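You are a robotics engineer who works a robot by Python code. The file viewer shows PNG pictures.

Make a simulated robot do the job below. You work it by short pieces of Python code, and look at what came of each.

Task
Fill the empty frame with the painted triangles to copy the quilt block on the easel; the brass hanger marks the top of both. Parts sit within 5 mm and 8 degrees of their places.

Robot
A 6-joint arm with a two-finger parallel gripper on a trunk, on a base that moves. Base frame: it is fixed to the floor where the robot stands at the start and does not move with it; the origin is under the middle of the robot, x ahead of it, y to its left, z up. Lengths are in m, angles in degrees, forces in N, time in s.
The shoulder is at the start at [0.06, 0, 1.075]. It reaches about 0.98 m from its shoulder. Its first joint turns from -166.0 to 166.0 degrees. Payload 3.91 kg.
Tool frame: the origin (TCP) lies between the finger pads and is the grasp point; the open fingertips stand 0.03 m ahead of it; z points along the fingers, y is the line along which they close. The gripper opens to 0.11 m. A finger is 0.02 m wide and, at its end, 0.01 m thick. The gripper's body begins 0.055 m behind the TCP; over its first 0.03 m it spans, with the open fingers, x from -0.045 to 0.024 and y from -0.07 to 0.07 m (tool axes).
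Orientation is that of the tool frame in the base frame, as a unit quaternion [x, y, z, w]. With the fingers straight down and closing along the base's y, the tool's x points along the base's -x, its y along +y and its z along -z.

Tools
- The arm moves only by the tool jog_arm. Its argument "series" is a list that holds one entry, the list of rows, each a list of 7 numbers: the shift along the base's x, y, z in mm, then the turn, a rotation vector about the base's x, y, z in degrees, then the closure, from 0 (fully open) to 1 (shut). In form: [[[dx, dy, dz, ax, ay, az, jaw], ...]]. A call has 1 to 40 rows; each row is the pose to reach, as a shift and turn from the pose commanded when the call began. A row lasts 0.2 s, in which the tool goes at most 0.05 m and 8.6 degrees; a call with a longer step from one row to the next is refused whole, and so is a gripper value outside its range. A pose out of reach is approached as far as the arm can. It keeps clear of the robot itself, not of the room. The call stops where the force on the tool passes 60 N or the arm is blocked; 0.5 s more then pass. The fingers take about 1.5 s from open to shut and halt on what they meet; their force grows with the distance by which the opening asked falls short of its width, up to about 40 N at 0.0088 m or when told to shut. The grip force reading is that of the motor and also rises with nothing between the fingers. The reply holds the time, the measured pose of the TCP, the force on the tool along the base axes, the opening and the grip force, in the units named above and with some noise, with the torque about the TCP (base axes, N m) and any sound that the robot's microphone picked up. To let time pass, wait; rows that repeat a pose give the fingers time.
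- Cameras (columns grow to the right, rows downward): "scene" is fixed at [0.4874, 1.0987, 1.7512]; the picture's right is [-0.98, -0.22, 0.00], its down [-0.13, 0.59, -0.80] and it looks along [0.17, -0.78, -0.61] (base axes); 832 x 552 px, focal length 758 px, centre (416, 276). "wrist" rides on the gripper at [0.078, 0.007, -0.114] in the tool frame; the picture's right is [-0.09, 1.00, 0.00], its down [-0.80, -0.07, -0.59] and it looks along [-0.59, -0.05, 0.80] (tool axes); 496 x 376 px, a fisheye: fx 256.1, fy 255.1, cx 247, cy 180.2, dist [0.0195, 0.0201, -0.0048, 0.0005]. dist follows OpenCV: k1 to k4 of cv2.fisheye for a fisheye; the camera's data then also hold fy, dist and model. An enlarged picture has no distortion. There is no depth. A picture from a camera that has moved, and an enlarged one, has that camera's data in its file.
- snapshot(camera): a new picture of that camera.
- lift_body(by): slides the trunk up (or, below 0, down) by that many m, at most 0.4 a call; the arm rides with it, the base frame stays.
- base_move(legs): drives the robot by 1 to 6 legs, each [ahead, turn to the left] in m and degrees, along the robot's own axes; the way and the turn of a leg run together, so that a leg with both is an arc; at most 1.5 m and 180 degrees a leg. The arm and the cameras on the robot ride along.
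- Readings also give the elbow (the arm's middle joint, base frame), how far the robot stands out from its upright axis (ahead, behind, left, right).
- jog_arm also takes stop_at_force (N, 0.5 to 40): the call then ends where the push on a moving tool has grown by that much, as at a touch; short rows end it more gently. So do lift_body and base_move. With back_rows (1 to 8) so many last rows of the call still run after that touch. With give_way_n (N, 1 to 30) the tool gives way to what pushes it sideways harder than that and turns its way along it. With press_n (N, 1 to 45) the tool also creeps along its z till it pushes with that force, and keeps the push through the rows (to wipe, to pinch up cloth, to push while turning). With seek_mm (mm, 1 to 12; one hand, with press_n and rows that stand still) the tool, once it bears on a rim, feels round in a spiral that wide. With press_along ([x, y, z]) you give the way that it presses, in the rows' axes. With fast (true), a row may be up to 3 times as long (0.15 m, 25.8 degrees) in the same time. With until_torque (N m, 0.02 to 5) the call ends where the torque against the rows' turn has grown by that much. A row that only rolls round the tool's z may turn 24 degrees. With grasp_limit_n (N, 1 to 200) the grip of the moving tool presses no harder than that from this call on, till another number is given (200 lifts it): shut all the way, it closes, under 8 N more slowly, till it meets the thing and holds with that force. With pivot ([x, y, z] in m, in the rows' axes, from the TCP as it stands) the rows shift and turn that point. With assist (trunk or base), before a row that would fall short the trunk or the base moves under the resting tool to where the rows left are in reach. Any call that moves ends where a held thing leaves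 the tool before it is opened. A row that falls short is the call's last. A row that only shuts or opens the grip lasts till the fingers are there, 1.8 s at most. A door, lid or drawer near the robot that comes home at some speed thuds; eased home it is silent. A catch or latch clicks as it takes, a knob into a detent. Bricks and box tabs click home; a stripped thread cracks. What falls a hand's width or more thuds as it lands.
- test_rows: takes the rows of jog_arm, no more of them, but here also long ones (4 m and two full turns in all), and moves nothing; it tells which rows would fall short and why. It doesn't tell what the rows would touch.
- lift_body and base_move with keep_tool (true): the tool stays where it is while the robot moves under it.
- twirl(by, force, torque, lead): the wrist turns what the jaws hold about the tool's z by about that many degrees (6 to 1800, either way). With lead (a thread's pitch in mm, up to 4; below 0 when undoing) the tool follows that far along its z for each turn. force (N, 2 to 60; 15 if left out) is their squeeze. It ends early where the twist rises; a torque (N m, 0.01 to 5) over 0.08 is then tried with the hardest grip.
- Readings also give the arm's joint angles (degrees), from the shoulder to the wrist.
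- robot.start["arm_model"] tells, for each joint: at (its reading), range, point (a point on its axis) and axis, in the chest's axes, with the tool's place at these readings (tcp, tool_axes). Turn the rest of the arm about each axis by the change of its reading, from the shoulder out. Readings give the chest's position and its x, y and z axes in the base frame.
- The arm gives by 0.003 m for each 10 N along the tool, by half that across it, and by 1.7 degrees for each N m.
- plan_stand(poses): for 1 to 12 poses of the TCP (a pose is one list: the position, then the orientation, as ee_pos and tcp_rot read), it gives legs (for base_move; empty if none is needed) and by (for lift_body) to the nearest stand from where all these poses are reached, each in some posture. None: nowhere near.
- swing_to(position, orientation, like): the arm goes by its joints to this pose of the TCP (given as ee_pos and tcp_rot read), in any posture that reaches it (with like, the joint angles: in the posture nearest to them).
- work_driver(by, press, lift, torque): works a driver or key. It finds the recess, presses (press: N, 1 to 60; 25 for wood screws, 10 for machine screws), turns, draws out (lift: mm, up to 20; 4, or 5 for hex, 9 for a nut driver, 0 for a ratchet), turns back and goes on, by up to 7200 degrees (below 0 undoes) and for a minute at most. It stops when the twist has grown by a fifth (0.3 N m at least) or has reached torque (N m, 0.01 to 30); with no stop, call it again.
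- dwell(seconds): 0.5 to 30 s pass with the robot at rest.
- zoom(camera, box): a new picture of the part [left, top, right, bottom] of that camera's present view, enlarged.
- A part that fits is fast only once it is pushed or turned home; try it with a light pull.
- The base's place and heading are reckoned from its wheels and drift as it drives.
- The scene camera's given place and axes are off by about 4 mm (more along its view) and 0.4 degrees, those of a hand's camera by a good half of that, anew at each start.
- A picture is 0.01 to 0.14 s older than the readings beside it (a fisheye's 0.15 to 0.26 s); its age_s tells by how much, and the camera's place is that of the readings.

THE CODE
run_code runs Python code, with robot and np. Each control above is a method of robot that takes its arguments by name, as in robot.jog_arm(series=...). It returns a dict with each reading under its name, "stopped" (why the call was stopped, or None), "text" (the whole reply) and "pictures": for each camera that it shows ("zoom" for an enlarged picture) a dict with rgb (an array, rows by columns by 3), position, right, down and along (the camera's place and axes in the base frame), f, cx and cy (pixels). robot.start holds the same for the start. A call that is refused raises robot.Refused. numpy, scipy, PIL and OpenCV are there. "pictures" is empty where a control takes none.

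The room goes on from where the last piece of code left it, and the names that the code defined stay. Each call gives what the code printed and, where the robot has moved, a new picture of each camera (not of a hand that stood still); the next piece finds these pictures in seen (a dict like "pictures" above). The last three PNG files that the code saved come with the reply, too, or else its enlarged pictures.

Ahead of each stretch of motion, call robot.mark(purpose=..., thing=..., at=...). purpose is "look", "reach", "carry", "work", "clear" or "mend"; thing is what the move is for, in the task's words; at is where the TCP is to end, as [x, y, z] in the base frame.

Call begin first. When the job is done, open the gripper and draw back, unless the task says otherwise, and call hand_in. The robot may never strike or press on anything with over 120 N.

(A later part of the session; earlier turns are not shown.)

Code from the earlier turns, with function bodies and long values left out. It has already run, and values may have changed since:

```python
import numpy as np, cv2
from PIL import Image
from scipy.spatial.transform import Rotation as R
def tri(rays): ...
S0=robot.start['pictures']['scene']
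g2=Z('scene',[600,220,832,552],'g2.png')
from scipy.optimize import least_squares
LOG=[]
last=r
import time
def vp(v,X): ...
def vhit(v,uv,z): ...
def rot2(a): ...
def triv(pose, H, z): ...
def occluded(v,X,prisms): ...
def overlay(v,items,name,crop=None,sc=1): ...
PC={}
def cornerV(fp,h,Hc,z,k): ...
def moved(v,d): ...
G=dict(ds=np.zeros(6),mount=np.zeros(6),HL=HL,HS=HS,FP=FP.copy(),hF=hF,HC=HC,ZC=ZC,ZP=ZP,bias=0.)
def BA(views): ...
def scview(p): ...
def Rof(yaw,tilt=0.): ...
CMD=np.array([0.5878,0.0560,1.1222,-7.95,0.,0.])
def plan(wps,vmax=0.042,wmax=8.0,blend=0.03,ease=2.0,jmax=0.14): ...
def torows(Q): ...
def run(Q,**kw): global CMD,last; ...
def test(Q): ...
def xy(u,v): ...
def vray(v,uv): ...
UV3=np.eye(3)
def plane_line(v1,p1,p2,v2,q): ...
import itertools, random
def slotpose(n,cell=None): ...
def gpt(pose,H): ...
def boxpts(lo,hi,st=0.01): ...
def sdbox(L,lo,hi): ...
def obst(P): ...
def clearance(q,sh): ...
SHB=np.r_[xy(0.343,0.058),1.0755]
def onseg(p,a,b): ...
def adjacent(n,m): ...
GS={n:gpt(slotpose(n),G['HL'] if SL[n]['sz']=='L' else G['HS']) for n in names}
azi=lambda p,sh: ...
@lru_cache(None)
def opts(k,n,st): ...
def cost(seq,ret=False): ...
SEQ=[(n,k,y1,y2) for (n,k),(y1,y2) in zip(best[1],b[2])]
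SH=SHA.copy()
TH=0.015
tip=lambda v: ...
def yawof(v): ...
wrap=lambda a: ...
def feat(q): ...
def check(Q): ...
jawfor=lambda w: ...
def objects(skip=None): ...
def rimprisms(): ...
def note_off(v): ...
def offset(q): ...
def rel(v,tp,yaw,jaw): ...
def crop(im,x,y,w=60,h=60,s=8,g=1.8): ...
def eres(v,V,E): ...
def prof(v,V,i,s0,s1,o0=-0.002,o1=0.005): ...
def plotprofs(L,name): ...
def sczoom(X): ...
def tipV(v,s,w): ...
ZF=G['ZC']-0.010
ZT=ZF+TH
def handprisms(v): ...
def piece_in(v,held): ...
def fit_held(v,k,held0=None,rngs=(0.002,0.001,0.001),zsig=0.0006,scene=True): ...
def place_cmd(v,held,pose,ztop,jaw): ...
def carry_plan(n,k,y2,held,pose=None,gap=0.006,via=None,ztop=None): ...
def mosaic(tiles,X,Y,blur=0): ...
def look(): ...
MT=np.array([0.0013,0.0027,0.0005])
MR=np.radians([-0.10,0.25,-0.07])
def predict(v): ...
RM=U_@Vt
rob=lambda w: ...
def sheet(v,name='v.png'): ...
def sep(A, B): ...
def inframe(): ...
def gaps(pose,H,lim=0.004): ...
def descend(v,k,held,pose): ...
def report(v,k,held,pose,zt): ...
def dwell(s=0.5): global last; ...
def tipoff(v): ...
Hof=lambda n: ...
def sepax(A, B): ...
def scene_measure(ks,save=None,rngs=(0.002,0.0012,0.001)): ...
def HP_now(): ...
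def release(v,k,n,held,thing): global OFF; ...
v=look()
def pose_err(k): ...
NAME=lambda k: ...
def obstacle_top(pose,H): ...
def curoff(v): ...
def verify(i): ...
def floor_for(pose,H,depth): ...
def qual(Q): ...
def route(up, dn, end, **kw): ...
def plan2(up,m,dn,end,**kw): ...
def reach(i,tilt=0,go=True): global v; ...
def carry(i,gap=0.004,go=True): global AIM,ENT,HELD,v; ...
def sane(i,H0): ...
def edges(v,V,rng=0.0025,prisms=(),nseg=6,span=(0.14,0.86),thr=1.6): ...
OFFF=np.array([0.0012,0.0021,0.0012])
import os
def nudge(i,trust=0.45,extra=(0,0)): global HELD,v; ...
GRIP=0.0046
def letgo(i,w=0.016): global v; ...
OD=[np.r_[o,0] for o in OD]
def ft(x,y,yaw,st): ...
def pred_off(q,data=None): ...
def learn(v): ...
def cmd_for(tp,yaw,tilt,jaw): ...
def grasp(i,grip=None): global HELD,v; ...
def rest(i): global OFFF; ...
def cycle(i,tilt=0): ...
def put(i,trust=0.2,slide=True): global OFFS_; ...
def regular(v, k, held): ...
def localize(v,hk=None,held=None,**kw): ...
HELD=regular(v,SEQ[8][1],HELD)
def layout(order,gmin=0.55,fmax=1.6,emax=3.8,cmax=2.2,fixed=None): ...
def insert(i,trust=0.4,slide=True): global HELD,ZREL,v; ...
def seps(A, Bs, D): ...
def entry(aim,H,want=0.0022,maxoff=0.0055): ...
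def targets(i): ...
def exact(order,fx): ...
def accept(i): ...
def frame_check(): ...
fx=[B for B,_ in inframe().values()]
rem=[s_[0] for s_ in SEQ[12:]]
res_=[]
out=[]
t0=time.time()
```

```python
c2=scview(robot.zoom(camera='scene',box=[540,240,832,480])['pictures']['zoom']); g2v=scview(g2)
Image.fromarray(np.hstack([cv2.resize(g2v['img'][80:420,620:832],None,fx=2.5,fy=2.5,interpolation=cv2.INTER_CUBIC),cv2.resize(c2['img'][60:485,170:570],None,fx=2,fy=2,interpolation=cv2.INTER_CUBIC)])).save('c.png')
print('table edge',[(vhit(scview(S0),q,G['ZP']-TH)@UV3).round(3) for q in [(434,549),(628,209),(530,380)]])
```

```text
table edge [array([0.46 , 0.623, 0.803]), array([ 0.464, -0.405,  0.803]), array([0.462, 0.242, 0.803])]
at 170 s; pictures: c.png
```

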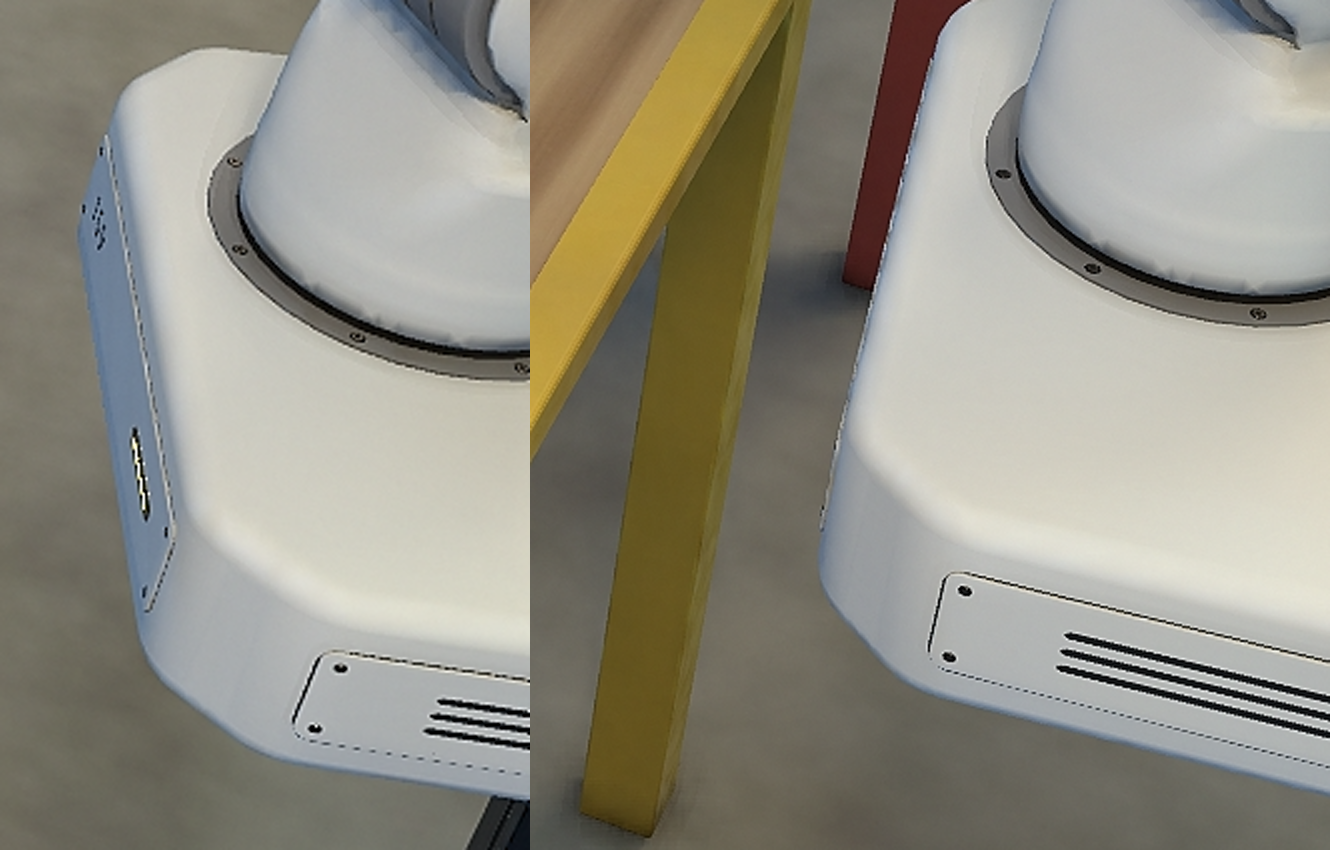

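```python
Rc=R.from_euler('z',-7.87,degrees=True).as_matrix(); tc=np.array([0.1894,-0.0076,0])
def inchest(r_): return Rc.T@(r_[0]-tc),Rc.T@r_[1]
A_=lambda x,y:vray(g2v,(620+x/2.5,80+y/2.5)); B_=lambda x,y:inchest(vray(c2,(170+(x-530)/2,60+y/2)))
for a_,b_ in [((341,668),(964,591)),((315,729),(949,657)),((239,250),(1003,174)),((358,337),(1093,268)),((148,611),(822,530))]:
    X_,e_=tri([A_(*a_),B_(*b_)]); print(X_.round(3),np.round(e_,4))
for z in (0.86,0.87,0.88): print(z,[ (lambda o,d:(o+d*(z-o[2])/d[2]).round(3))(*A_(*q)) for q in [(106,137),(174,530)]])
print('shoulder now',(SH@UV3).round(3))
for d_,t_ in [(0.085,-7.4),(0.09,-7.4),(0.095,-7.4)]:
    h0=np.radians(-7.87); hm=h0+np.radians(t_)/2; b=tc[:2]+d_*np.array([np.cos(hm),np.sin(hm)]); h1=h0+np.radians(t_); sh=np.r_[b+0.06*np.array([np.cos(h1),np.sin(h1)]),1.0755]
    print(d_,(sh@UV3).round(3),{k_:round(clearance([*gpt(PC[k_]['pose'],PC[k_]['H']),0.842,0,0],sh)[1],3) for k_ in('Gs1','Cs4','Bs2','Bs1','RL1')})
```

```text
[0.118 0.216 0.883] [0.0001 0.0001]
[0.118 0.215 0.849] [0.0003 0.0003]
[0.134 0.014 0.91 ] [0.0002 0.0002]
[0.096 0.06  0.911] [0.0002 0.0002]
[0.17  0.162 0.845] [0.0002 0.0002]
0.86 [array([ 0.161, -0.12 ,  0.86 ]), array([0.161, 0.132, 0.86 ])]
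0.87 [array([ 0.165, -0.107,  0.87 ]), array([0.164, 0.142, 0.87 ])]
0.88 [array([ 0.169, -0.093,  0.88 ]), array([0.168, 0.153, 0.88 ])]
shoulder now [0.244 0.05  1.076]
0.085 [0.33  0.048 1.076] {'Gs1': np.float64(0.761), 'Cs4': np.float64(0.749), 'Bs2': np.float64(0.703), 'Bs1': np.float64(0.368), 'RL1': np.float64(0.358)}
0.09 [0.335 0.048 1.076] {'Gs1': np.float64(0.757), 'Cs4': np.float64(0.745), 'Bs2': np.float64(0.699), 'Bs1': np.float64(0.363), 'RL1': np.float64(0.355)}
0.095 [0.34  0.049 1.076] {'Gs1': np.float64(0.753), 'Cs4': np.float64(0.741), 'Bs2': np.float64(0.695), 'Bs1': np.float64(0.359), 'RL1': np.float64(0.351)}
at 170 s; pictures: none, as the robot has not moved
```

```python
def chestT(rd):
    Ca=np.array(rd['chest axes']); return np.arctan2(Ca[0,1],Ca[0,0]),np.array(rd['chest position'][:2])
h0,p0=chestT(last); h1=h0+np.radians(-4); p1=p0+0.095*np.array([np.cos((h0+h1)/2),np.sin((h0+h1)/2)])
q=CMD.copy(); q[:2]=p1+rot2(h1-h0)@(CMD[:2]-p0); q[3]+=-4; shn=np.r_[p1+0.06*np.array([np.cos(h1),np.sin(h1)]),1.0755]; print(clearance(q,shn))
robot.mark(purpose='reach',thing='far painted triangles',at=[*map(float,q[:3])])
last=robot.base_move(legs=[[0.095,-4]]); print(last['text'])
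h1,p1=chestT(last); CMD[:2]=p1+rot2(h1-h0)@(CMD[:2]-p0); CMD[3]+=np.degrees(h1-h0); SH=np.r_[p1+0.06*np.array([np.cos(h1),np.sin(h1)]),last['chest position'][2]]; STAND=1
print('err',((np.array(last['ee_pos'])-CMD[:3])*1000).round(1),(SH@UV3).round(3))
v=look(); localize(v,update=False); tipoff(v); sheet(v)
```

```text
(np.float64(0.07816221069233811), np.float64(0.5209237987328731))
clock: 171.3
ee_pos: [0.8169, 0.1912, 0.8755]
tcp_rot: [-0.578, 0.816, 0.001, -0.001]
force: [0.6, 0.3, -0.7]
ft_torque: [0.01, 0.03, 0.0]
gripper_width: 0.0492
grasp_force: 0.0
joint angles: [-37.4, 38.8, 0.0, 106.3, -0.1, 35.0, -45.1]
elbow: [0.5936, 0.0861, 1.361]
trunk travel left (down, up): [-0.5, 0.11]
robot x, y, heading: [0.2867, -0.0158, -11.8]
stands out: [0.537, 0.26, 0.376, 0.263]
chest position: [0.2876, -0.0198, 1.0759]
chest axes: [[0.9785, -0.2065, -0.0011], [0.2065, 0.9785, -0.0001], [0.0011, -0.0001, 1.0]]
err [ 0.1 -0.1 -2.8] [0.343 0.06  1.076]
  cam vs given: rot [-0.06 -0.07 -0.04] mm [-4.76 -0.74  0.66] bias 0.04 tip [0.8123 0.1932 0.8487]
   Cs1 n13+0 sd0.02/0.00 d[-0.21, -0.1, 0.2] | Gs2 n15+7 sd0.12/0.38 d[-0.21, -0.03, 0.14] | GL1 n8+4 sd0.17/0.32 d[0.09, 0.19, 0.16] | GL2 n8+0 sd0.03/0.00 | Ys1 n21+0 sd0.07/0.00 | Ys2 n21+0 sd0.12/0.00 | Cs2 n5+16 sd0.02/0.06 | BL1 n21+0 sd0.07/0.00 | YL1 n18+2 sd0.05/0.15 | RL2 n3+0 sd0.11/0.00 | YL2 n19+2 sd0.08/0.04 | 2 n0+12 sd0.00/0.09 | 3 n10+0 sd0.04/0.00
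  tip-CMD [-4.46  1.91  0.39] [-0.17  0.04 -0.09]
at 171 s; pictures: scene, wrist, v.png
```

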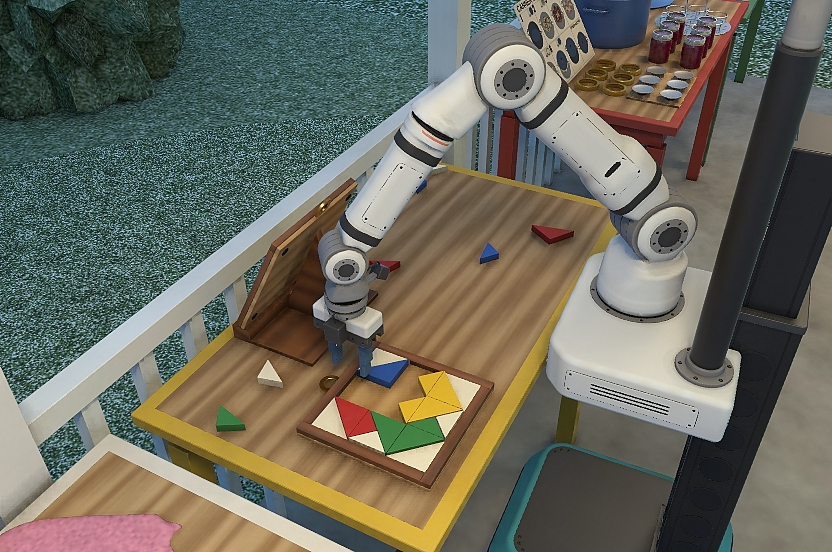

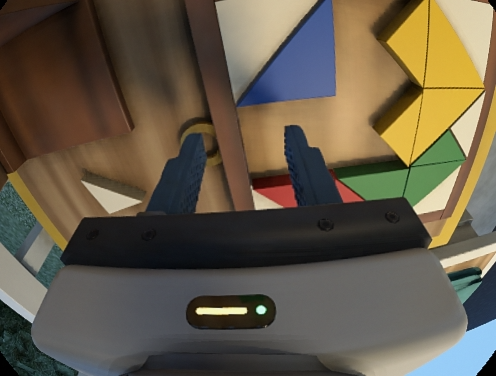

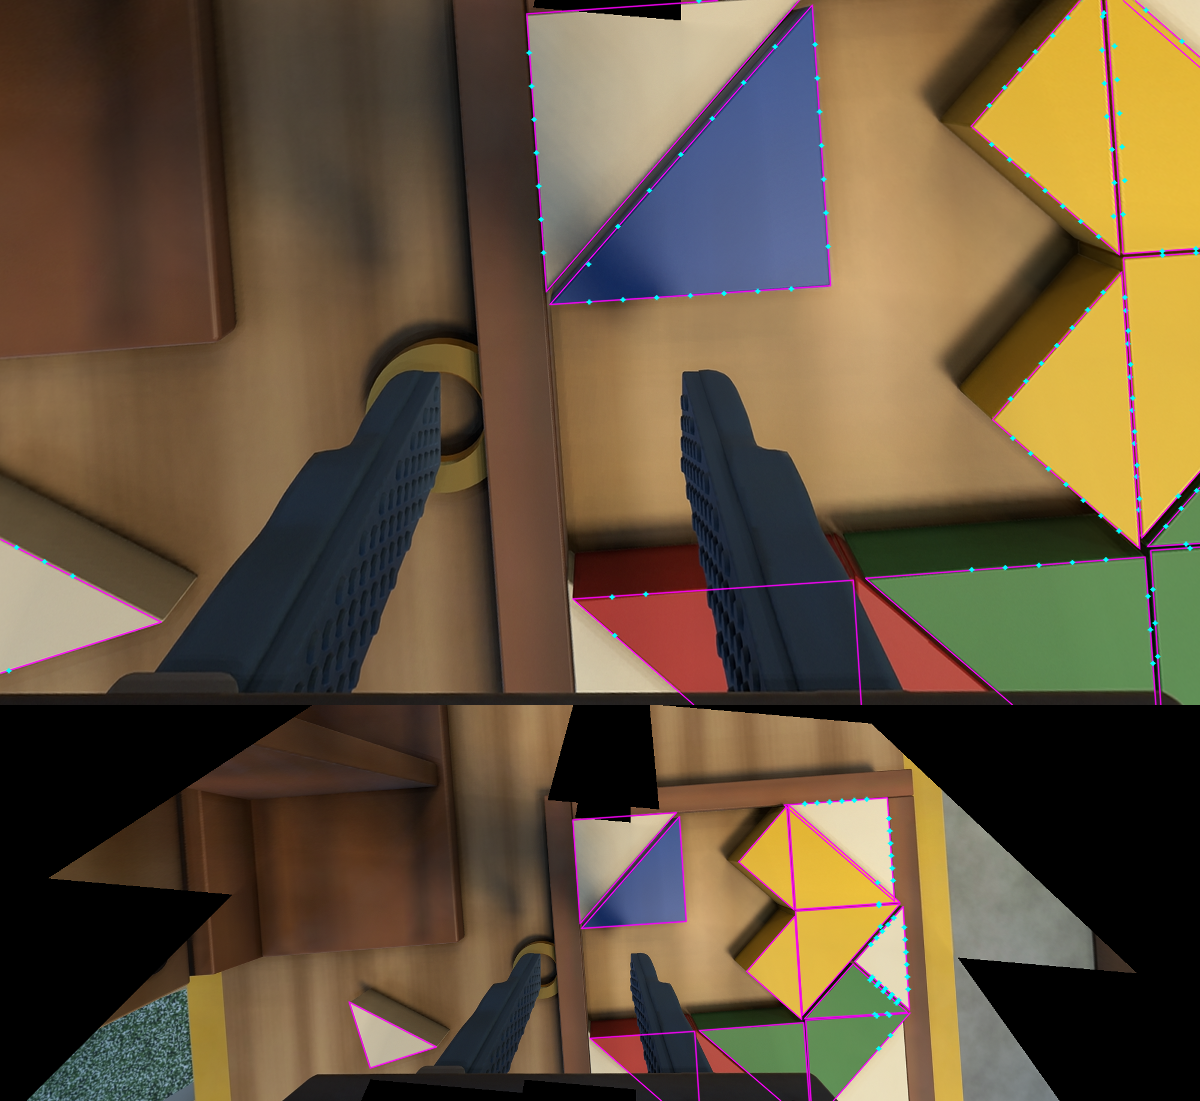

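```python
print(np.array(OD).round(2))
for k,p in PC.items(): print(k,p['where'],np.round(p['pose'][:2],4),round(np.degrees(p['pose'][2]),1),p['z'],p.get('sig'))
```

```text
[[ 7.1000e-01  0.0000e+00  1.1200e+02  2.7000e-01  2.4900e+00  6.0000e-02
   0.0000e+00]
 [ 6.8000e-01  3.0000e-01  3.0000e+01  1.4500e+00  1.7200e+00  1.5500e+00
   0.0000e+00]
 [ 5.4000e-01 -2.2000e-01 -6.0000e+01  1.3800e+00  1.7700e+00  7.0000e-01
   0.0000e+00]
 [ 7.6000e-01  1.7000e-01  3.0000e+01  1.6500e+00  2.7100e+00  6.9000e-01
   0.0000e+00]
 [ 7.4000e-01 -5.0000e-01  4.9000e+01  9.1000e-01  3.8200e+00  1.7300e+00
   0.0000e+00]
 [ 7.8000e-01  2.8000e-01 -6.0000e+01  8.0000e-01  1.7600e+00  1.1400e+00
   0.0000e+00]
 [ 8.8000e-01 -3.8000e-01 -4.3000e+01  1.7300e+00  2.8100e+00  9.7000e-01
   0.0000e+00]
 [ 6.6000e-01  2.0000e-01 -6.0000e+01  1.4100e+00  1.9800e+00  1.3600e+00
   0.0000e+00]
 [ 5.7000e-01 -1.2000e-01 -1.0400e+02  1.2400e+00  3.3100e+00  2.2400e+00
   0.0000e+00]
 [ 6.4000e-01  2.6000e-01 -1.0500e+02  1.2200e+00  2.1000e+00  3.5000e-01
   0.0000e+00]
 [ 4.8000e-01 -4.5000e-01 -9.8000e+01  2.6000e+00  3.8000e+00  1.6100e+00
   0.0000e+00]
 [ 7.4000e-01  3.2000e-01 -1.5000e+01  1.1500e+00  1.1000e+00  5.5000e-01
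   0.0000e+00]
 [ 8.4000e-01  3.8000e-01 -1.2000e+01  1.5000e-01  4.9000e-01  6.8000e-01
   0.0000e+00]
 [ 6.6000e-01  2.7000e-01  1.6500e+02  1.2900e+00  3.0300e+00  4.8000e-01
   0.0000e+00]
 [ 6.0000e-01  8.0000e-02  1.2700e+02  1.3500e+00  3.4900e+00  1.3700e+00
   0.0000e+00]
 [ 6.8000e-01  1.8000e-01  7.5000e+01  1.0800e+00  3.8500e+00  5.0000e-01
   0.0000e+00]
 [ 5.6000e-01 -4.7000e-01  4.9720e+01  2.0900e+00  3.2500e+00  8.7000e-01
   0.0000e+00]
 [ 7.5000e-01  3.0000e-01  7.4270e+01  5.8000e-01  1.7600e+00  2.8000e-01
   0.0000e+00]
 [ 7.2000e-01 -1.3000e-01  5.5700e+00  6.9000e-01  2.6700e+00  1.5500e+00
   0.0000e+00]
 [ 7.2000e-01  2.9000e-01 -6.0160e+01  3.8000e-01  1.2700e+00  7.9000e-01
   0.0000e+00]
 [ 7.3000e-01 -3.0000e-01 -1.6809e+02 -2.6000e-01  4.0500e+00  1.3500e+00
   0.0000e+00]
 [ 6.6000e-01  2.3000e-01  2.9660e+01  1.4900e+00  2.0100e+00 -1.2000e-01
   0.0000e+00]
 [ 5.8000e-01 -4.0000e-02 -2.9400e+01  2.6000e+00  1.4900e+00  2.0300e+00
   0.0000e+00]
 [ 7.0000e-01  2.4000e-01  7.4720e+01  9.5000e-01  2.6600e+00  5.0000e-01
   0.0000e+00]]
Gs1 table [0.9878 0.313 ] 60.9 0.8176712135007657 0.0002
Cs1 table [0.9559 0.1991] 43.1 0.8176712135007657 0.0002
Gs2 frame [0.6622 0.2884] -106.0 0.8277337278263025 0.0006
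GL1 frame [0.6701 0.3218] -60.6 0.8277337278263025 0.00012
GL2 frame [0.7369 0.3054] -150.1 0.8277337278263025 0.0002
Ys1 frame [0.6685 0.1783] -15.2 0.8277337278263025 0.00012
Ys2 frame [0.6871 0.2469] -15.5 0.8277337278263025 0.00012
Cs2 frame [0.6192 0.2642] -15.6 0.8277337278263025 0.00012
BL1 frame [0.769  0.1529] 119.5 0.8277337278263025 0.00012
RL1 table [ 0.5094 -0.3723] 86.8 0.8176712135007657 0.00012
Cs3 frame [0.7469 0.3372] -105.6 0.8277337278263025 0.00012
Rs1 frame [0.7718 0.295 ] 164.7 0.8277337278263025 0.0002
Bs1 table [ 0.6485 -0.2513] 173.2 0.8176712135007657 0.00012
YL1 frame [0.6532 0.2533] -60.4 0.8277337278263025 0.00012
RL2 frame [0.8054 0.2867] -150.6 0.8277337278263025 0.00012
Rs2 table [ 0.8497 -0.1682] 100.3 0.8176712135007657 0.0002
BL2 table [ 0.9621 -0.2732] 170.9 0.8176712135007657 0.00012
YL2 frame [0.6348 0.1871] 29.6 0.8277337278263025 0.00012
Bs2 table [ 0.8634 -0.5078] -152.4 0.8176712135007657 0.0002
Cs4 table [ 0.8304 -0.612 ] 84.3 0.8176712135007657 0.00012
at 171 s; pictures: none, as the robot has not moved
```

```python
print('MT',MT,'MR',MR)
print(v['cmd'],curoff(v)*1000)
rem_s=['creamR','creamB','sideSB','sideLB','sideLR','midG','midR','midB']
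cand={'creamR':['Cs1','Cs4'],'creamB':['Cs1','Cs4'],'sideSB':['Bs1','Bs2'],'midB':['Bs1','Bs2'],'sideLB':['BL2'],'sideLR':['RL1'],'midG':['Gs1'],'midR':['Rs2']}
for n in rem_s:
    for k in cand[n]:
        print(n,k,[(round(a),round(b),round(c,1)) for a,b,c in opts(k,n,1)])
print(SHB,SH)
```

```text
MT [0.0013 0.0027 0.0005] MR [-0.00174533  0.00436332 -0.00122173]
[ 0.81678752  0.19130196  0.87832661 70.66671845  0.          0.55071108] [-4.45505229  1.91322323  0.38692875]
creamR Cs1 [(-47, 75, np.float64(15.2))]
creamR Cs4 [(-6, 75, np.float64(21.1)), (-186, -105, np.float64(21.1))]
creamB Cs1 [(-47, -15, np.float64(8.5))]
creamB Cs4 [(-6, -15, np.float64(19.9)), (-186, 165, np.float64(43.8))]
sideSB Bs1 [(83, -15, np.float64(13.2)), (-97, 165, np.float64(32.7))]
sideSB Bs2 [(-62, 165, np.float64(28.4))]
sideLB BL2 [(81, -60, np.float64(17.6)), (-99, 120, np.float64(27.4))]
sideLR RL1 [(-3, 30, np.float64(17.2))]
midG Gs1 [(-29, 165, np.float64(24.2)), (151, -15, np.float64(20.8))]
midR Rs2 [(10, 75, np.float64(11.4)), (-170, -105, np.float64(11.4))]
midB Bs1 [(83, -15, np.float64(13.2)), (-97, 165, np.float64(32.7))]
midB Bs2 [(-62, 165, np.float64(28.4))]
[ 0.34617362 -0.03430492  1.0755    ] [ 0.34630693 -0.03218935  1.0759    ]
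at 171 s; pictures: none, as the robot has not moved
```

```python
WS=np.array([-0.004,0,0.0007])
def predict(v):
    q=v['cmd']; Rg=v['R0']@R.from_rotvec(MR).as_matrix(); Rc=Rof(q[3],q[4]).as_matrix()@RM
    d=R.from_matrix(Rg@Rc.T).as_rotvec(); v['R']=R.from_rotvec(d*0.5).as_matrix()@Rc; v['t']=v['t0']+v['R0']@MT+WS
v=look(); localize(v); tipoff(v); learn(v); OFF=curoff(v)
print(pred_off(CMD)*1000)
fx=[B for B,_ in inframe().values()]
for order in (['midG','creamR','creamB','sideSB','sideLB','sideLR','midR','midB'],['creamR','creamB','sideSB','sideLB','sideLR','midG','midR','midB'],['midG','creamR','creamB','sideSB','sideLR','sideLB','midR','midB']):
    c,X=exact(order,fx); print(order,c.round(2),X[:,9].round(2))
def pick(n,k,y1):
    o=min(opts(k,n,1),key=lambda o:abs(o[0]-y1)); return (n,k,o[0],o[1])
SEQ[12:]=[pick('midG','Gs1',151),pick('creamR','Cs1',-47),pick('creamB','Cs4',-6),pick('sideSB','Bs1',83),pick('sideLB','BL2',81),pick('sideLR','RL1',-3),pick('midR','Rs2',10),pick('midB','Bs2',-62)]
for s in SEQ[12:]: print(s[:2],round(s[2]),round(s[3]))
print(reach(12,go=False))
sheet(v)
```

```text
cam vs given: rot [-0.06 -0.08 -0.04] mm [-0.8  -0.75 -0.03] bias 0.04 tip [0.8123 0.1932 0.8487]
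   Cs1 n13+0 sd0.03/0.00 d[-0.16, -0.1, 0.2] | Gs2 n15+7 sd0.12/0.40 d[-0.21, -0.03, 0.14] | GL1 n8+4 sd0.17/0.32 d[0.09, 0.19, 0.16] | GL2 n8+0 sd0.03/0.00 | Ys1 n21+0 sd0.05/0.00 | Ys2 n21+0 sd0.12/0.00 | Cs2 n5+16 sd0.02/0.06 | BL1 n21+0 sd0.07/0.00 | YL1 n18+2 sd0.05/0.15 | RL2 n3+0 sd0.10/0.00 | YL2 n19+2 sd0.22/0.04 | 2 n0+12 sd0.00/0.08 | 3 n10+0 sd0.04/0.00
  tip-CMD [-4.47  1.9   0.41] [-0.17  0.04 -0.09]
[-4.46155083  1.89977127  0.40611008]
['midG', 'creamR', 'creamB', 'sideSB', 'sideLB', 'sideLR', 'midR', 'midB'] [2.68 2.06 1.47 2.87 1.47 1.94 2.08 1.96] [0. 0. 0. 0. 0. 0. 0. 0.]
['creamR', 'creamB', 'sideSB', 'sideLB', 'sideLR', 'midG', 'midR', 'midB'] [2.06 1.47 2.87 1.47 2.65 1.38 2.08 1.96] [0. 0. 0. 0. 0. 0. 0. 0.]
['midG', 'creamR', 'creamB', 'sideSB', 'sideLR', 'sideLB', 'midR', 'midB'] [2.68 2.06 1.47 2.87 1.94 1.47 2.08 1.96] [0. 0. 0. 0. 0. 0. 0. 0.]
('midG', 'Gs1') 151 -15
('creamR', 'Cs1') -47 75
('creamB', 'Cs4') -6 -15
('sideSB', 'Bs1') 83 -15
('sideLB', 'BL2') 81 -60
('sideLR', 'RL1') -3 30
('midR', 'Rs2') 10 75
('midB', 'Bs2') -62 165
rows 15 min clearance 0.039 reach 0.521 0.747 roll -122.0 -45.0
False
at 171 s; pictures: v.png
```

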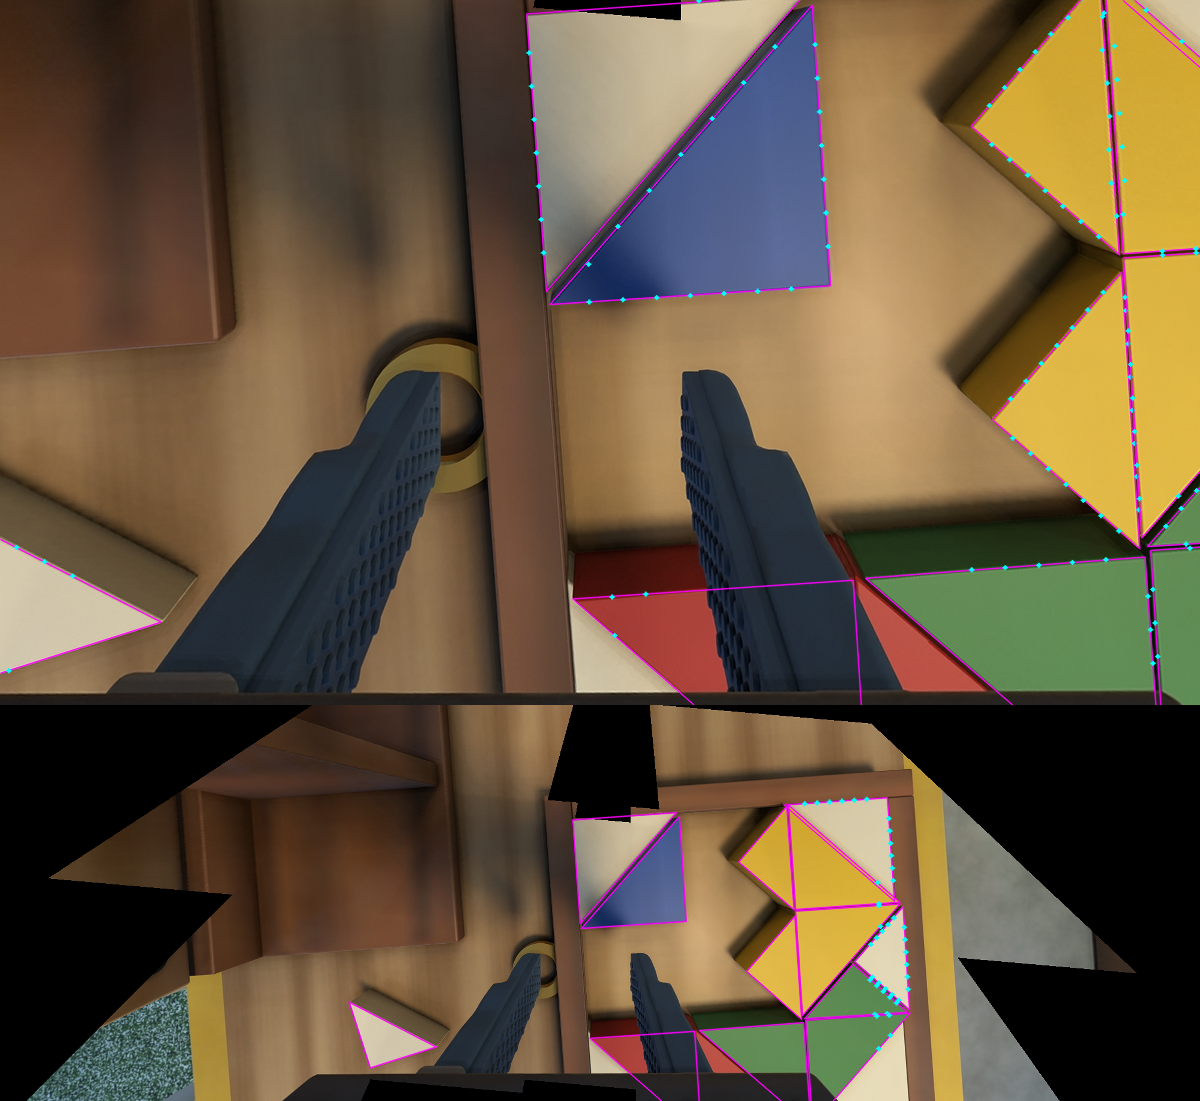

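```python
ok=reach(12); print(ok); verify(11)
```

```text
rows 15 min clearance 0.039 reach 0.521 0.747 roll -122.0 -45.0
t 174.7 rows 15 stopped None err [-3.5 -0.6 -5.4] [-0.14 -0.08 -0.33] F [0.3, 0.8, -0.3] w 0.0492 0.0 q [-40.5, 71.0, 0.0, 42.0, -0.2, 66.9, -122.1] chest z 1.0737
   ["joints allow a turn about the tool's z of: [290.0, -50.0]"]
  cam vs given: rot [-0.2  -0.08 -0.11] mm [ 2.17 -0.23 -1.  ] bias 0.05 tip [0.9977 0.3248 0.8269]
   Gs1 n21+0 sd0.03/0.00 d[-0.27, 0.15, 0.22] | Cs1 n21+0 sd0.08/0.00
  tip-CMD [-3.92 -0.6  -2.63] [-0.28 -0.17 -0.24]
  to grasp [ -2.15   3.04 -13.83]
False
  scene Ys2 [8 8 8] mean 0.06 sd 0.01 moved [ 0.05  0.18 -0.08]
   midY drop 4.8 shift to apex, along [-0.02  0.2 ] off nominal [ 0.6   1.02 -0.31] {'Gs2': 1.92, 'GL1': 2.67, 'GL2': 1.93, 'Ys1': 3.3, 'YL1': 0.61}
at 175 s; pictures: scene, wrist, v.png
```

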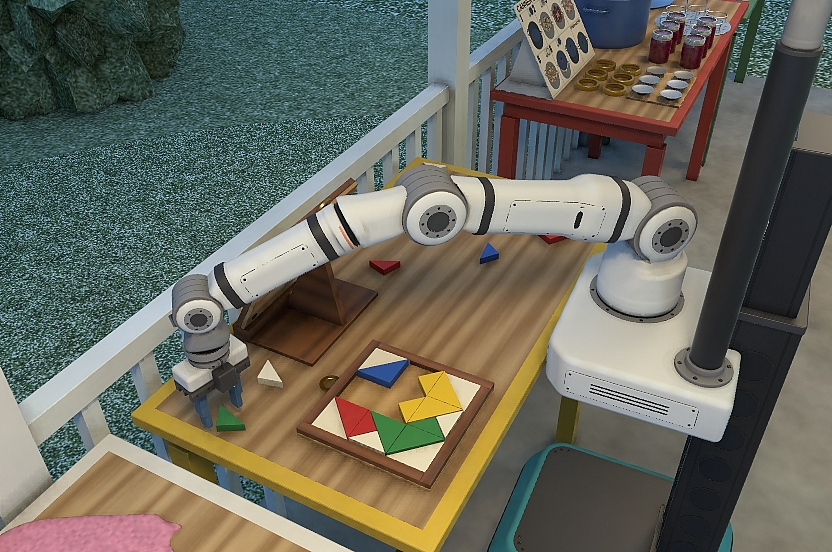

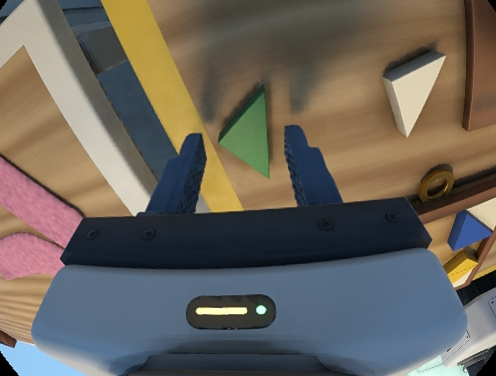

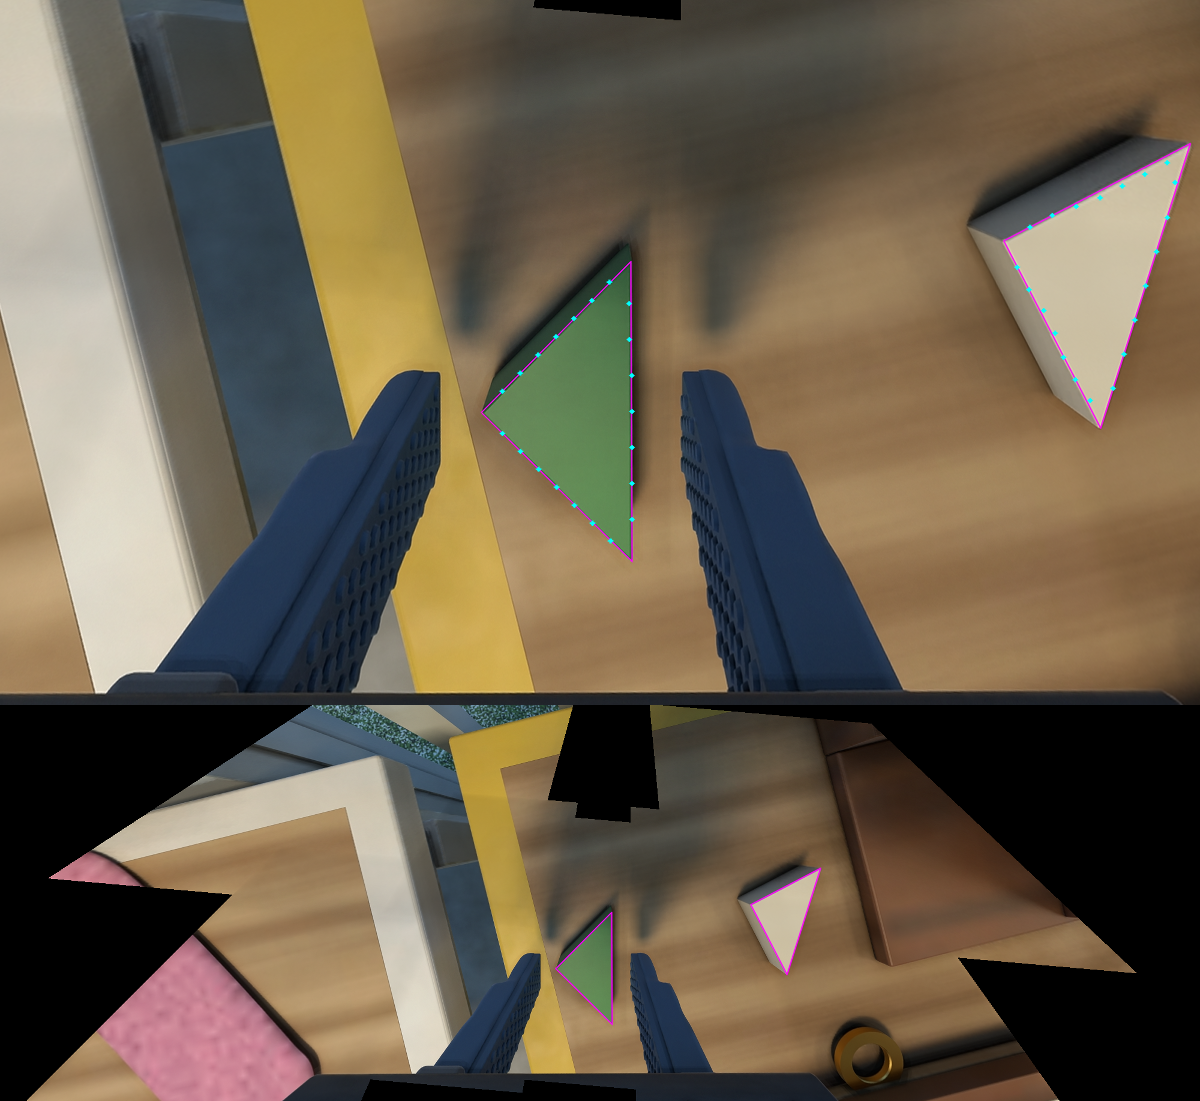

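```python
r=robot.snapshot(camera='wrist'); print(r['text'])
v=look(); localize(v); tipoff(v)
pc=PC['Gs1']; print((np.r_[gpt(pc['pose'],pc['H']),pc['z']-GRIP]-tip(v))*1000)
for c_,r_ in LOG[-14:]:
    print(c_.round(3),((np.array(r_['ee_pos'])-c_[:3])*1000).round(1),r_['chest position'],r_['joint angles'])
```

```text
taken
  cam vs given: rot [-0.2  -0.08 -0.1 ] mm [ 2.15 -0.21 -0.97] bias 0.05 tip [0.9977 0.3248 0.8269]
   Gs1 n21+0 sd0.03/0.00 | Cs1 n21+0 sd0.07/0.00
  tip-CMD [-3.93 -0.59 -2.61] [-0.27 -0.17 -0.22]
[ -2.16190425   3.04338828 -13.851116  ]
[  0.716   0.292   0.878 -60.16    0.      0.42 ] [-2.5  2.5  0.4] [0.1894, -0.0075, 1.0755] [-41.6, 42.2, 0.0, 98.7, -0.1, 38.9, 94.0]
[   0.727   -0.299    0.859 -168.108    0.       0.42 ] [-0.2  2.  -0.4] [0.1895, -0.0076, 1.0756] [22.5, 43.7, 0.0, 99.6, 0.0, 36.8, 137.7]
[   0.727   -0.299    0.842 -168.093    0.       0.602] [ 0.3  1.8 -0.7] [0.1894, -0.0076, 1.0756] [22.5, 45.6, 0.0, 99.4, -0.1, 35.1, 137.8]
[ 0.666  0.232  0.872 29.719  0.     0.602] [ 1.2  1.4 -1.3] [0.1895, -0.0075, 1.0755] [-38.5, 36.2, 0.0, 113.3, 0.1, 30.5, 0.7]
[ 0.664  0.233  0.858 29.657  0.     0.602] [ 0.6  1.7 -2.1] [0.1895, -0.0076, 1.0755] [-38.8, 37.7, 0.0, 113.6, 0.1, 28.7, 1.1]
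[ 0.664  0.233  0.858 29.657  0.     0.42 ] [ 0.7  1.7 -2.4] [0.1894, -0.0076, 1.0755] [-38.8, 37.7, 0.0, 113.6, 0.1, 28.7, 1.1]
[ 0.664  0.233  0.878 29.657  0.     0.42 ] [ 0.9  0.  -0.8] [0.1896, -0.0075, 1.0755] [-38.7, 35.2, 0.0, 113.8, 0.1, 31.0, 1.0]
[  0.576  -0.039   0.859 -29.322   0.      0.551] [0.3 0.9 1.1] [0.1893, -0.0077, 1.0755] [-3.9, 26.2, 0.0, 141.2, 0.1, 12.5, 25.1]
[  0.576  -0.038   0.842 -29.4     0.      0.733] [ 2.  -0.  -0.7] [0.1894, -0.0076, 1.0755] [-4.1, 29.4, 0.0, 140.8, 0.1, 9.9, 25.3]
[ 0.704  0.24   0.873 74.724  0.     0.733] [0.5 0.2 0.1] [0.1894, -0.0076, 1.0756] [-37.3, 39.1, 0.0, 106.5, -0.2, 34.1, -45.1]
[ 0.702  0.24   0.858 74.715  0.     0.733] [ 1.1  1.2 -2.1] [0.1895, -0.0076, 1.0755] [-37.5, 40.9, 0.0, 106.4, -0.3, 32.5, -44.8]
[ 0.702  0.24   0.858 74.715  0.     0.551] [ 1.3  1.3 -2.4] [0.1895, -0.0076, 1.0755] [-37.5, 41.0, 0.0, 106.1, -0.1, 33.0, -45.0]
[ 0.702  0.24   0.878 74.715  0.     0.551] [ 1.3  2.  -1.7] [0.1895, -0.0075, 1.0755] [-37.5, 38.8, 0.0, 106.3, -0.1, 35.0, -45.1]
[  1.002   0.325   0.86  151.005   0.      0.551] [-3.5 -0.6 -5.4] [0.2855, -0.0204, 1.0737] [-40.5, 71.0, 0.0, 42.0, -0.2, 66.9, -122.1]
at 175 s; pictures: 1121_zoom.png, 1122_zoom.png, 1123_zoom.png
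```

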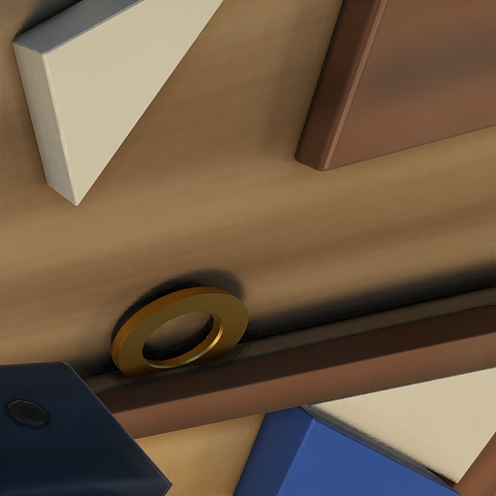

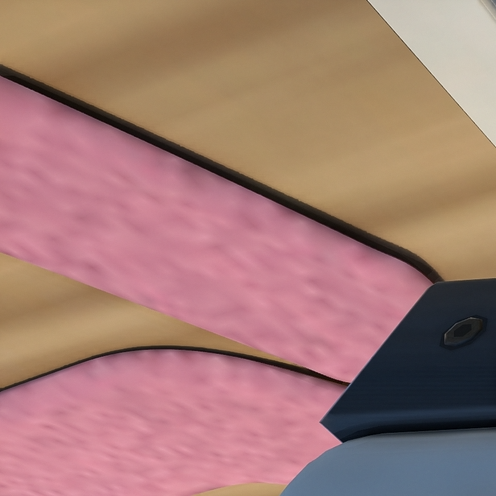

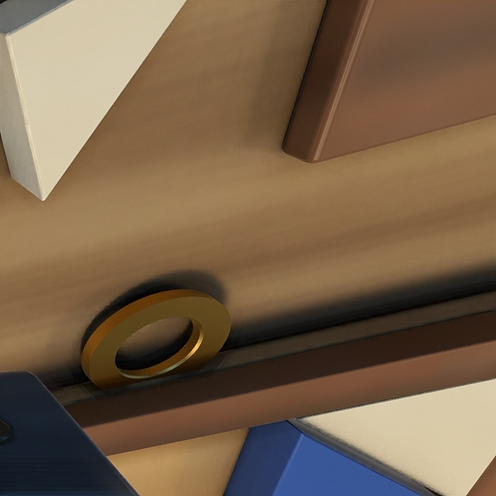

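```python
def lower(i,grip=None,rev=0.0):
    global v
    n,k,y1,y2=SEQ[i]; pc=PC[k]; y0=yawof(v); yaw=y0+(np.degrees(pc['pose'][2])-y0)%180-90
    gq=rel(v,np.r_[gpt(pc['pose'],pc['H']),pc['z']-(grip or GRIP)],yaw,jawfor(pc['H']+0.009)); gq[:3]+=(curoff(v)-pred_off(gq))*rev
    run(np.vstack([plan([gq],vmax=0.009,ease=1),gq])); v=look(); localize(v); tipoff(v); sheet(v)
    d=(np.r_[gpt(pc['pose'],pc['H']),pc['z']-(grip or GRIP)]-tip(v))*1000; print('  to grasp (tool axes)',(d[:2]@rot2(np.radians(yawof(v)))).round(2),d[2].round(2)); return d
def shut(i):
    global v,HELD
    n,k,y1,y2=SEQ[i]; pc=PC[k]
    run(np.array([np.r_[CMD[:5],jawfor(pc['H']-0.004)]]))
    v=look(); pc['sig']=0.001; HELD=localize(v,k,None,ontable=True,hsig=(0.0015,0.00005)); tipoff(v); learn(v); pc['where']='hand'; sheet(v)
    return last['grasp_force']>6 and abs(last['gripper_width']-pc['H'])<0.0025 and piece_in(v,HELD)[3]-tip(v)[2]>0.003
d=lower(12,rev=0.15)
if abs(d[:2]).max()<2 and -1.3<d[2]<1.8: print(shut(12))
```

```text
t 175.5 rows 4 stopped None err [-1.7  0.  -3.9] [-0.17 -0.19 -0.33] F [1.4, -0.6, -0.2] w 0.0419 0.1 q [-40.9, 72.2, 0.0, 41.6, -0.2, 66.1, -122.1] chest z 1.0738
   ["joints allow a turn about the tool's z of: [290.0, -50.0]"]
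  cam vs given: rot [-0.2  -0.06 -0.11] mm [ 1.69 -0.11 -0.09] bias 0.04 tip [0.9953 0.3284 0.8146]
   Gs1 n21+0 sd0.06/0.00 | Cs1 n21+0 sd0.08/0.00
  tip-CMD [-4.44  0.44 -0.64] [-0.31 -0.21 -0.27]
  to grasp (tool axes) [-0.48  0.42] -1.55
at 176 s; pictures: scene, wrist, v.png
```

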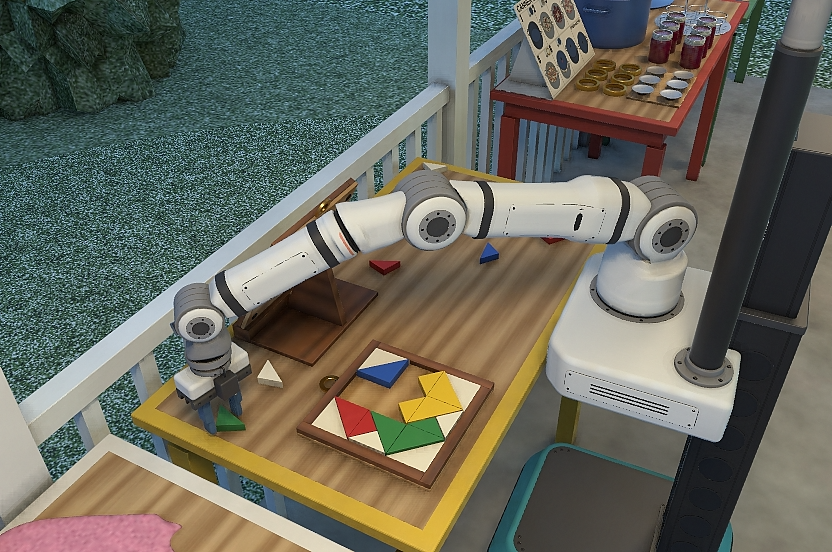

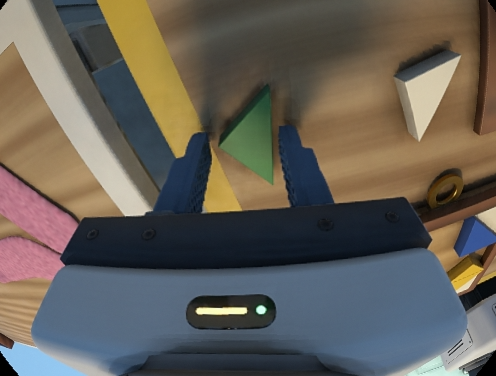

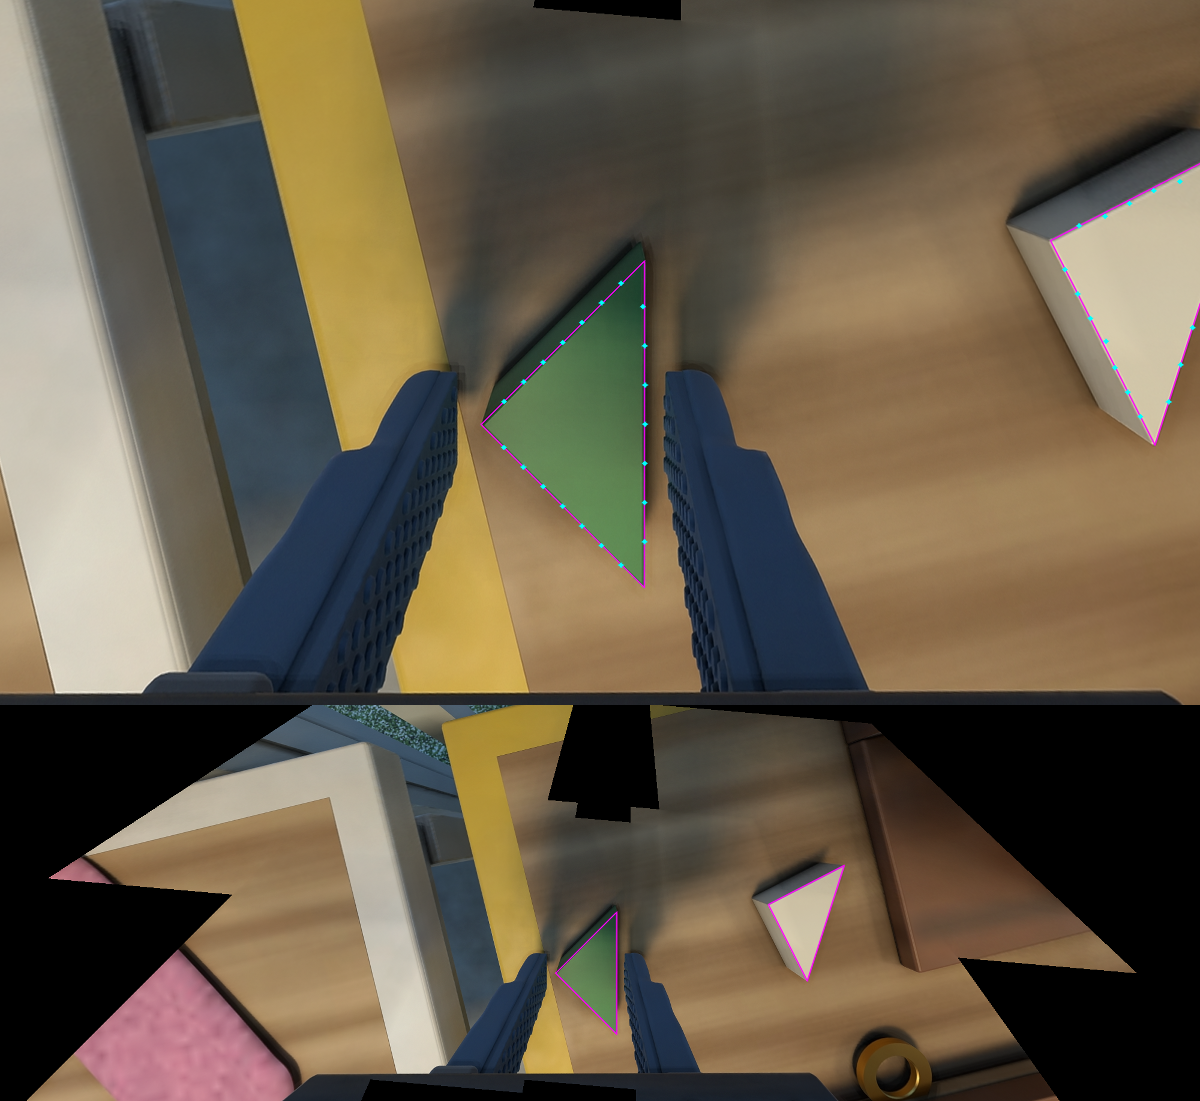

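```python
def shut(i,d=None):
    global v,HELD
    n,k,y1,y2=SEQ[i]; pc=PC[k]; q=CMD.copy(); Q=[]
    if d is not None: q[:3]+=np.array(d)/1000; Q=[q.copy()]
    run(np.array(Q+[np.r_[q[:5],jawfor(pc['H']-0.004)]]))
    v=look(); pc['sig']=0.001; HELD=localize(v,k,None,ontable=True,hsig=(0.0015,0.00005)); tipoff(v); learn(v); pc['where']='hand'; sheet(v)
    return last['grasp_force']>6 and abs(last['gripper_width']-pc['H'])<0.0025 and piece_in(v,HELD)[3]-tip(v)[2]>0.003
def over(i):
    global OFFF
    H0=HELD.copy(); OFFF=pred_off([*GS[SEQ[i][0]],0,SEQ[i][3]]); print('  OFFF',(OFFF*1000).round(2))
    return carry(i,gap=0.005) and sane(i,H0)
if shut(12,d*[0.7,0.7,1]): print(over(12))
```

```text
t 176.4 rows 2 stopped None err [-1.2 -1.1 -4.4] [-0.17 -0.19 -0.33] F [-0.2, -0.8, 0.3] w 0.033 15.8 q [-40.8, 72.3, 0.0, 41.7, -0.2, 66.0, -122.2] chest z 1.0737
   ["joints allow a turn about the tool's z of: [290.0, -50.0]"]
  cam vs given: rot [-0.11 -0.09 -0.03] mm [ 1.8  -0.19 -0.7 ] bias -0.12 tip [0.9959 0.3271 0.8126]
   Cs1 n21+0 sd0.05/0.00
  held n [2 9 9] [2 1 7] sd 0.09/1.61 bias [0.13 0.04] depth 5.10 offset [ 0.56 -0.05] yaw 0.21
  tip-CMD [-4.03 -0.45 -1.13] [-0.21 -0.22 -0.2 ]
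  OFFF [-3.37  0.23  0.47]
  plan: final [-0.39  1.6 ] entry [ 3.5 -2.8] clear 2.22 {'Gs2': 3.97, 'GL2': 2.53, 'Ys2': 2.22, 'Rs1': 2.27, 'RL2': 2.95}
rows 27 min clearance 0.045 reach 0.478 0.746 roll -123.0 52.0
t 181.9 rows 27 stopped None err [-2.4  1.1 -2.6] [0.14 0.21 0.03] F [0.2, 0.2, -0.4] w 0.033 15.8 q [-48.5, 35.9, 0.0, 114.6, 0.4, 29.7, 51.5] chest z 1.0738
   ['mean force: [0.02, -0.26, -0.17]', "joints allow a turn about the tool's z of: [120.0, -220.0]"]
  cam vs given: rot [-0.08  0.22 -0.09] mm [ 0.41 -1.72 -1.24] bias 0.05 tip [0.7269 0.2541 0.8409]
   Gs2 n14+0 sd0.09/0.00 | GL1 n17+0 sd0.13/0.00 | GL2 n11+0 sd0.06/0.00 | Ys1 n21+0 sd0.02/0.00 | Ys2 n20+0 sd0.05/0.00 | Cs2 n6+4 sd0.06/0.12 | BL1 n6+0 sd0.06/0.00 | Cs3 n21+0 sd0.05/0.00 | Rs1 n8+0 sd0.07/0.00 | YL1 n19+0 sd0.09/0.00 d[0.15, 0.01, -0.02] | YL2 n19+0 sd0.04/0.00 | 1 n6+4 sd0.02/0.28 | 2 n6+6 sd0.36/0.04 | 3 n3+0 sd0.03/0.00
  held n [2 9 9] [2 8 0] sd 0.07/0.07 bias [0.15 0.05] depth 5.15 offset [0.43 0.02] yaw 0.19
  tip-CMD [-3.38  1.31 -1.31] [-0.01  0.32 -0.17]
  piece - aim [-0.08  1.12 -0.07] z -1.72 gaps {'GL2': np.float64(1.5), 'Ys2': np.float64(2.8), 'Rs1': np.float64(1.25), 'RL2': np.float64(1.93)}
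  sane True slip [-0.12  0.05 -0.01  0.07] refs 191
True
at 182 s; pictures: scene, wrist, v.png
```

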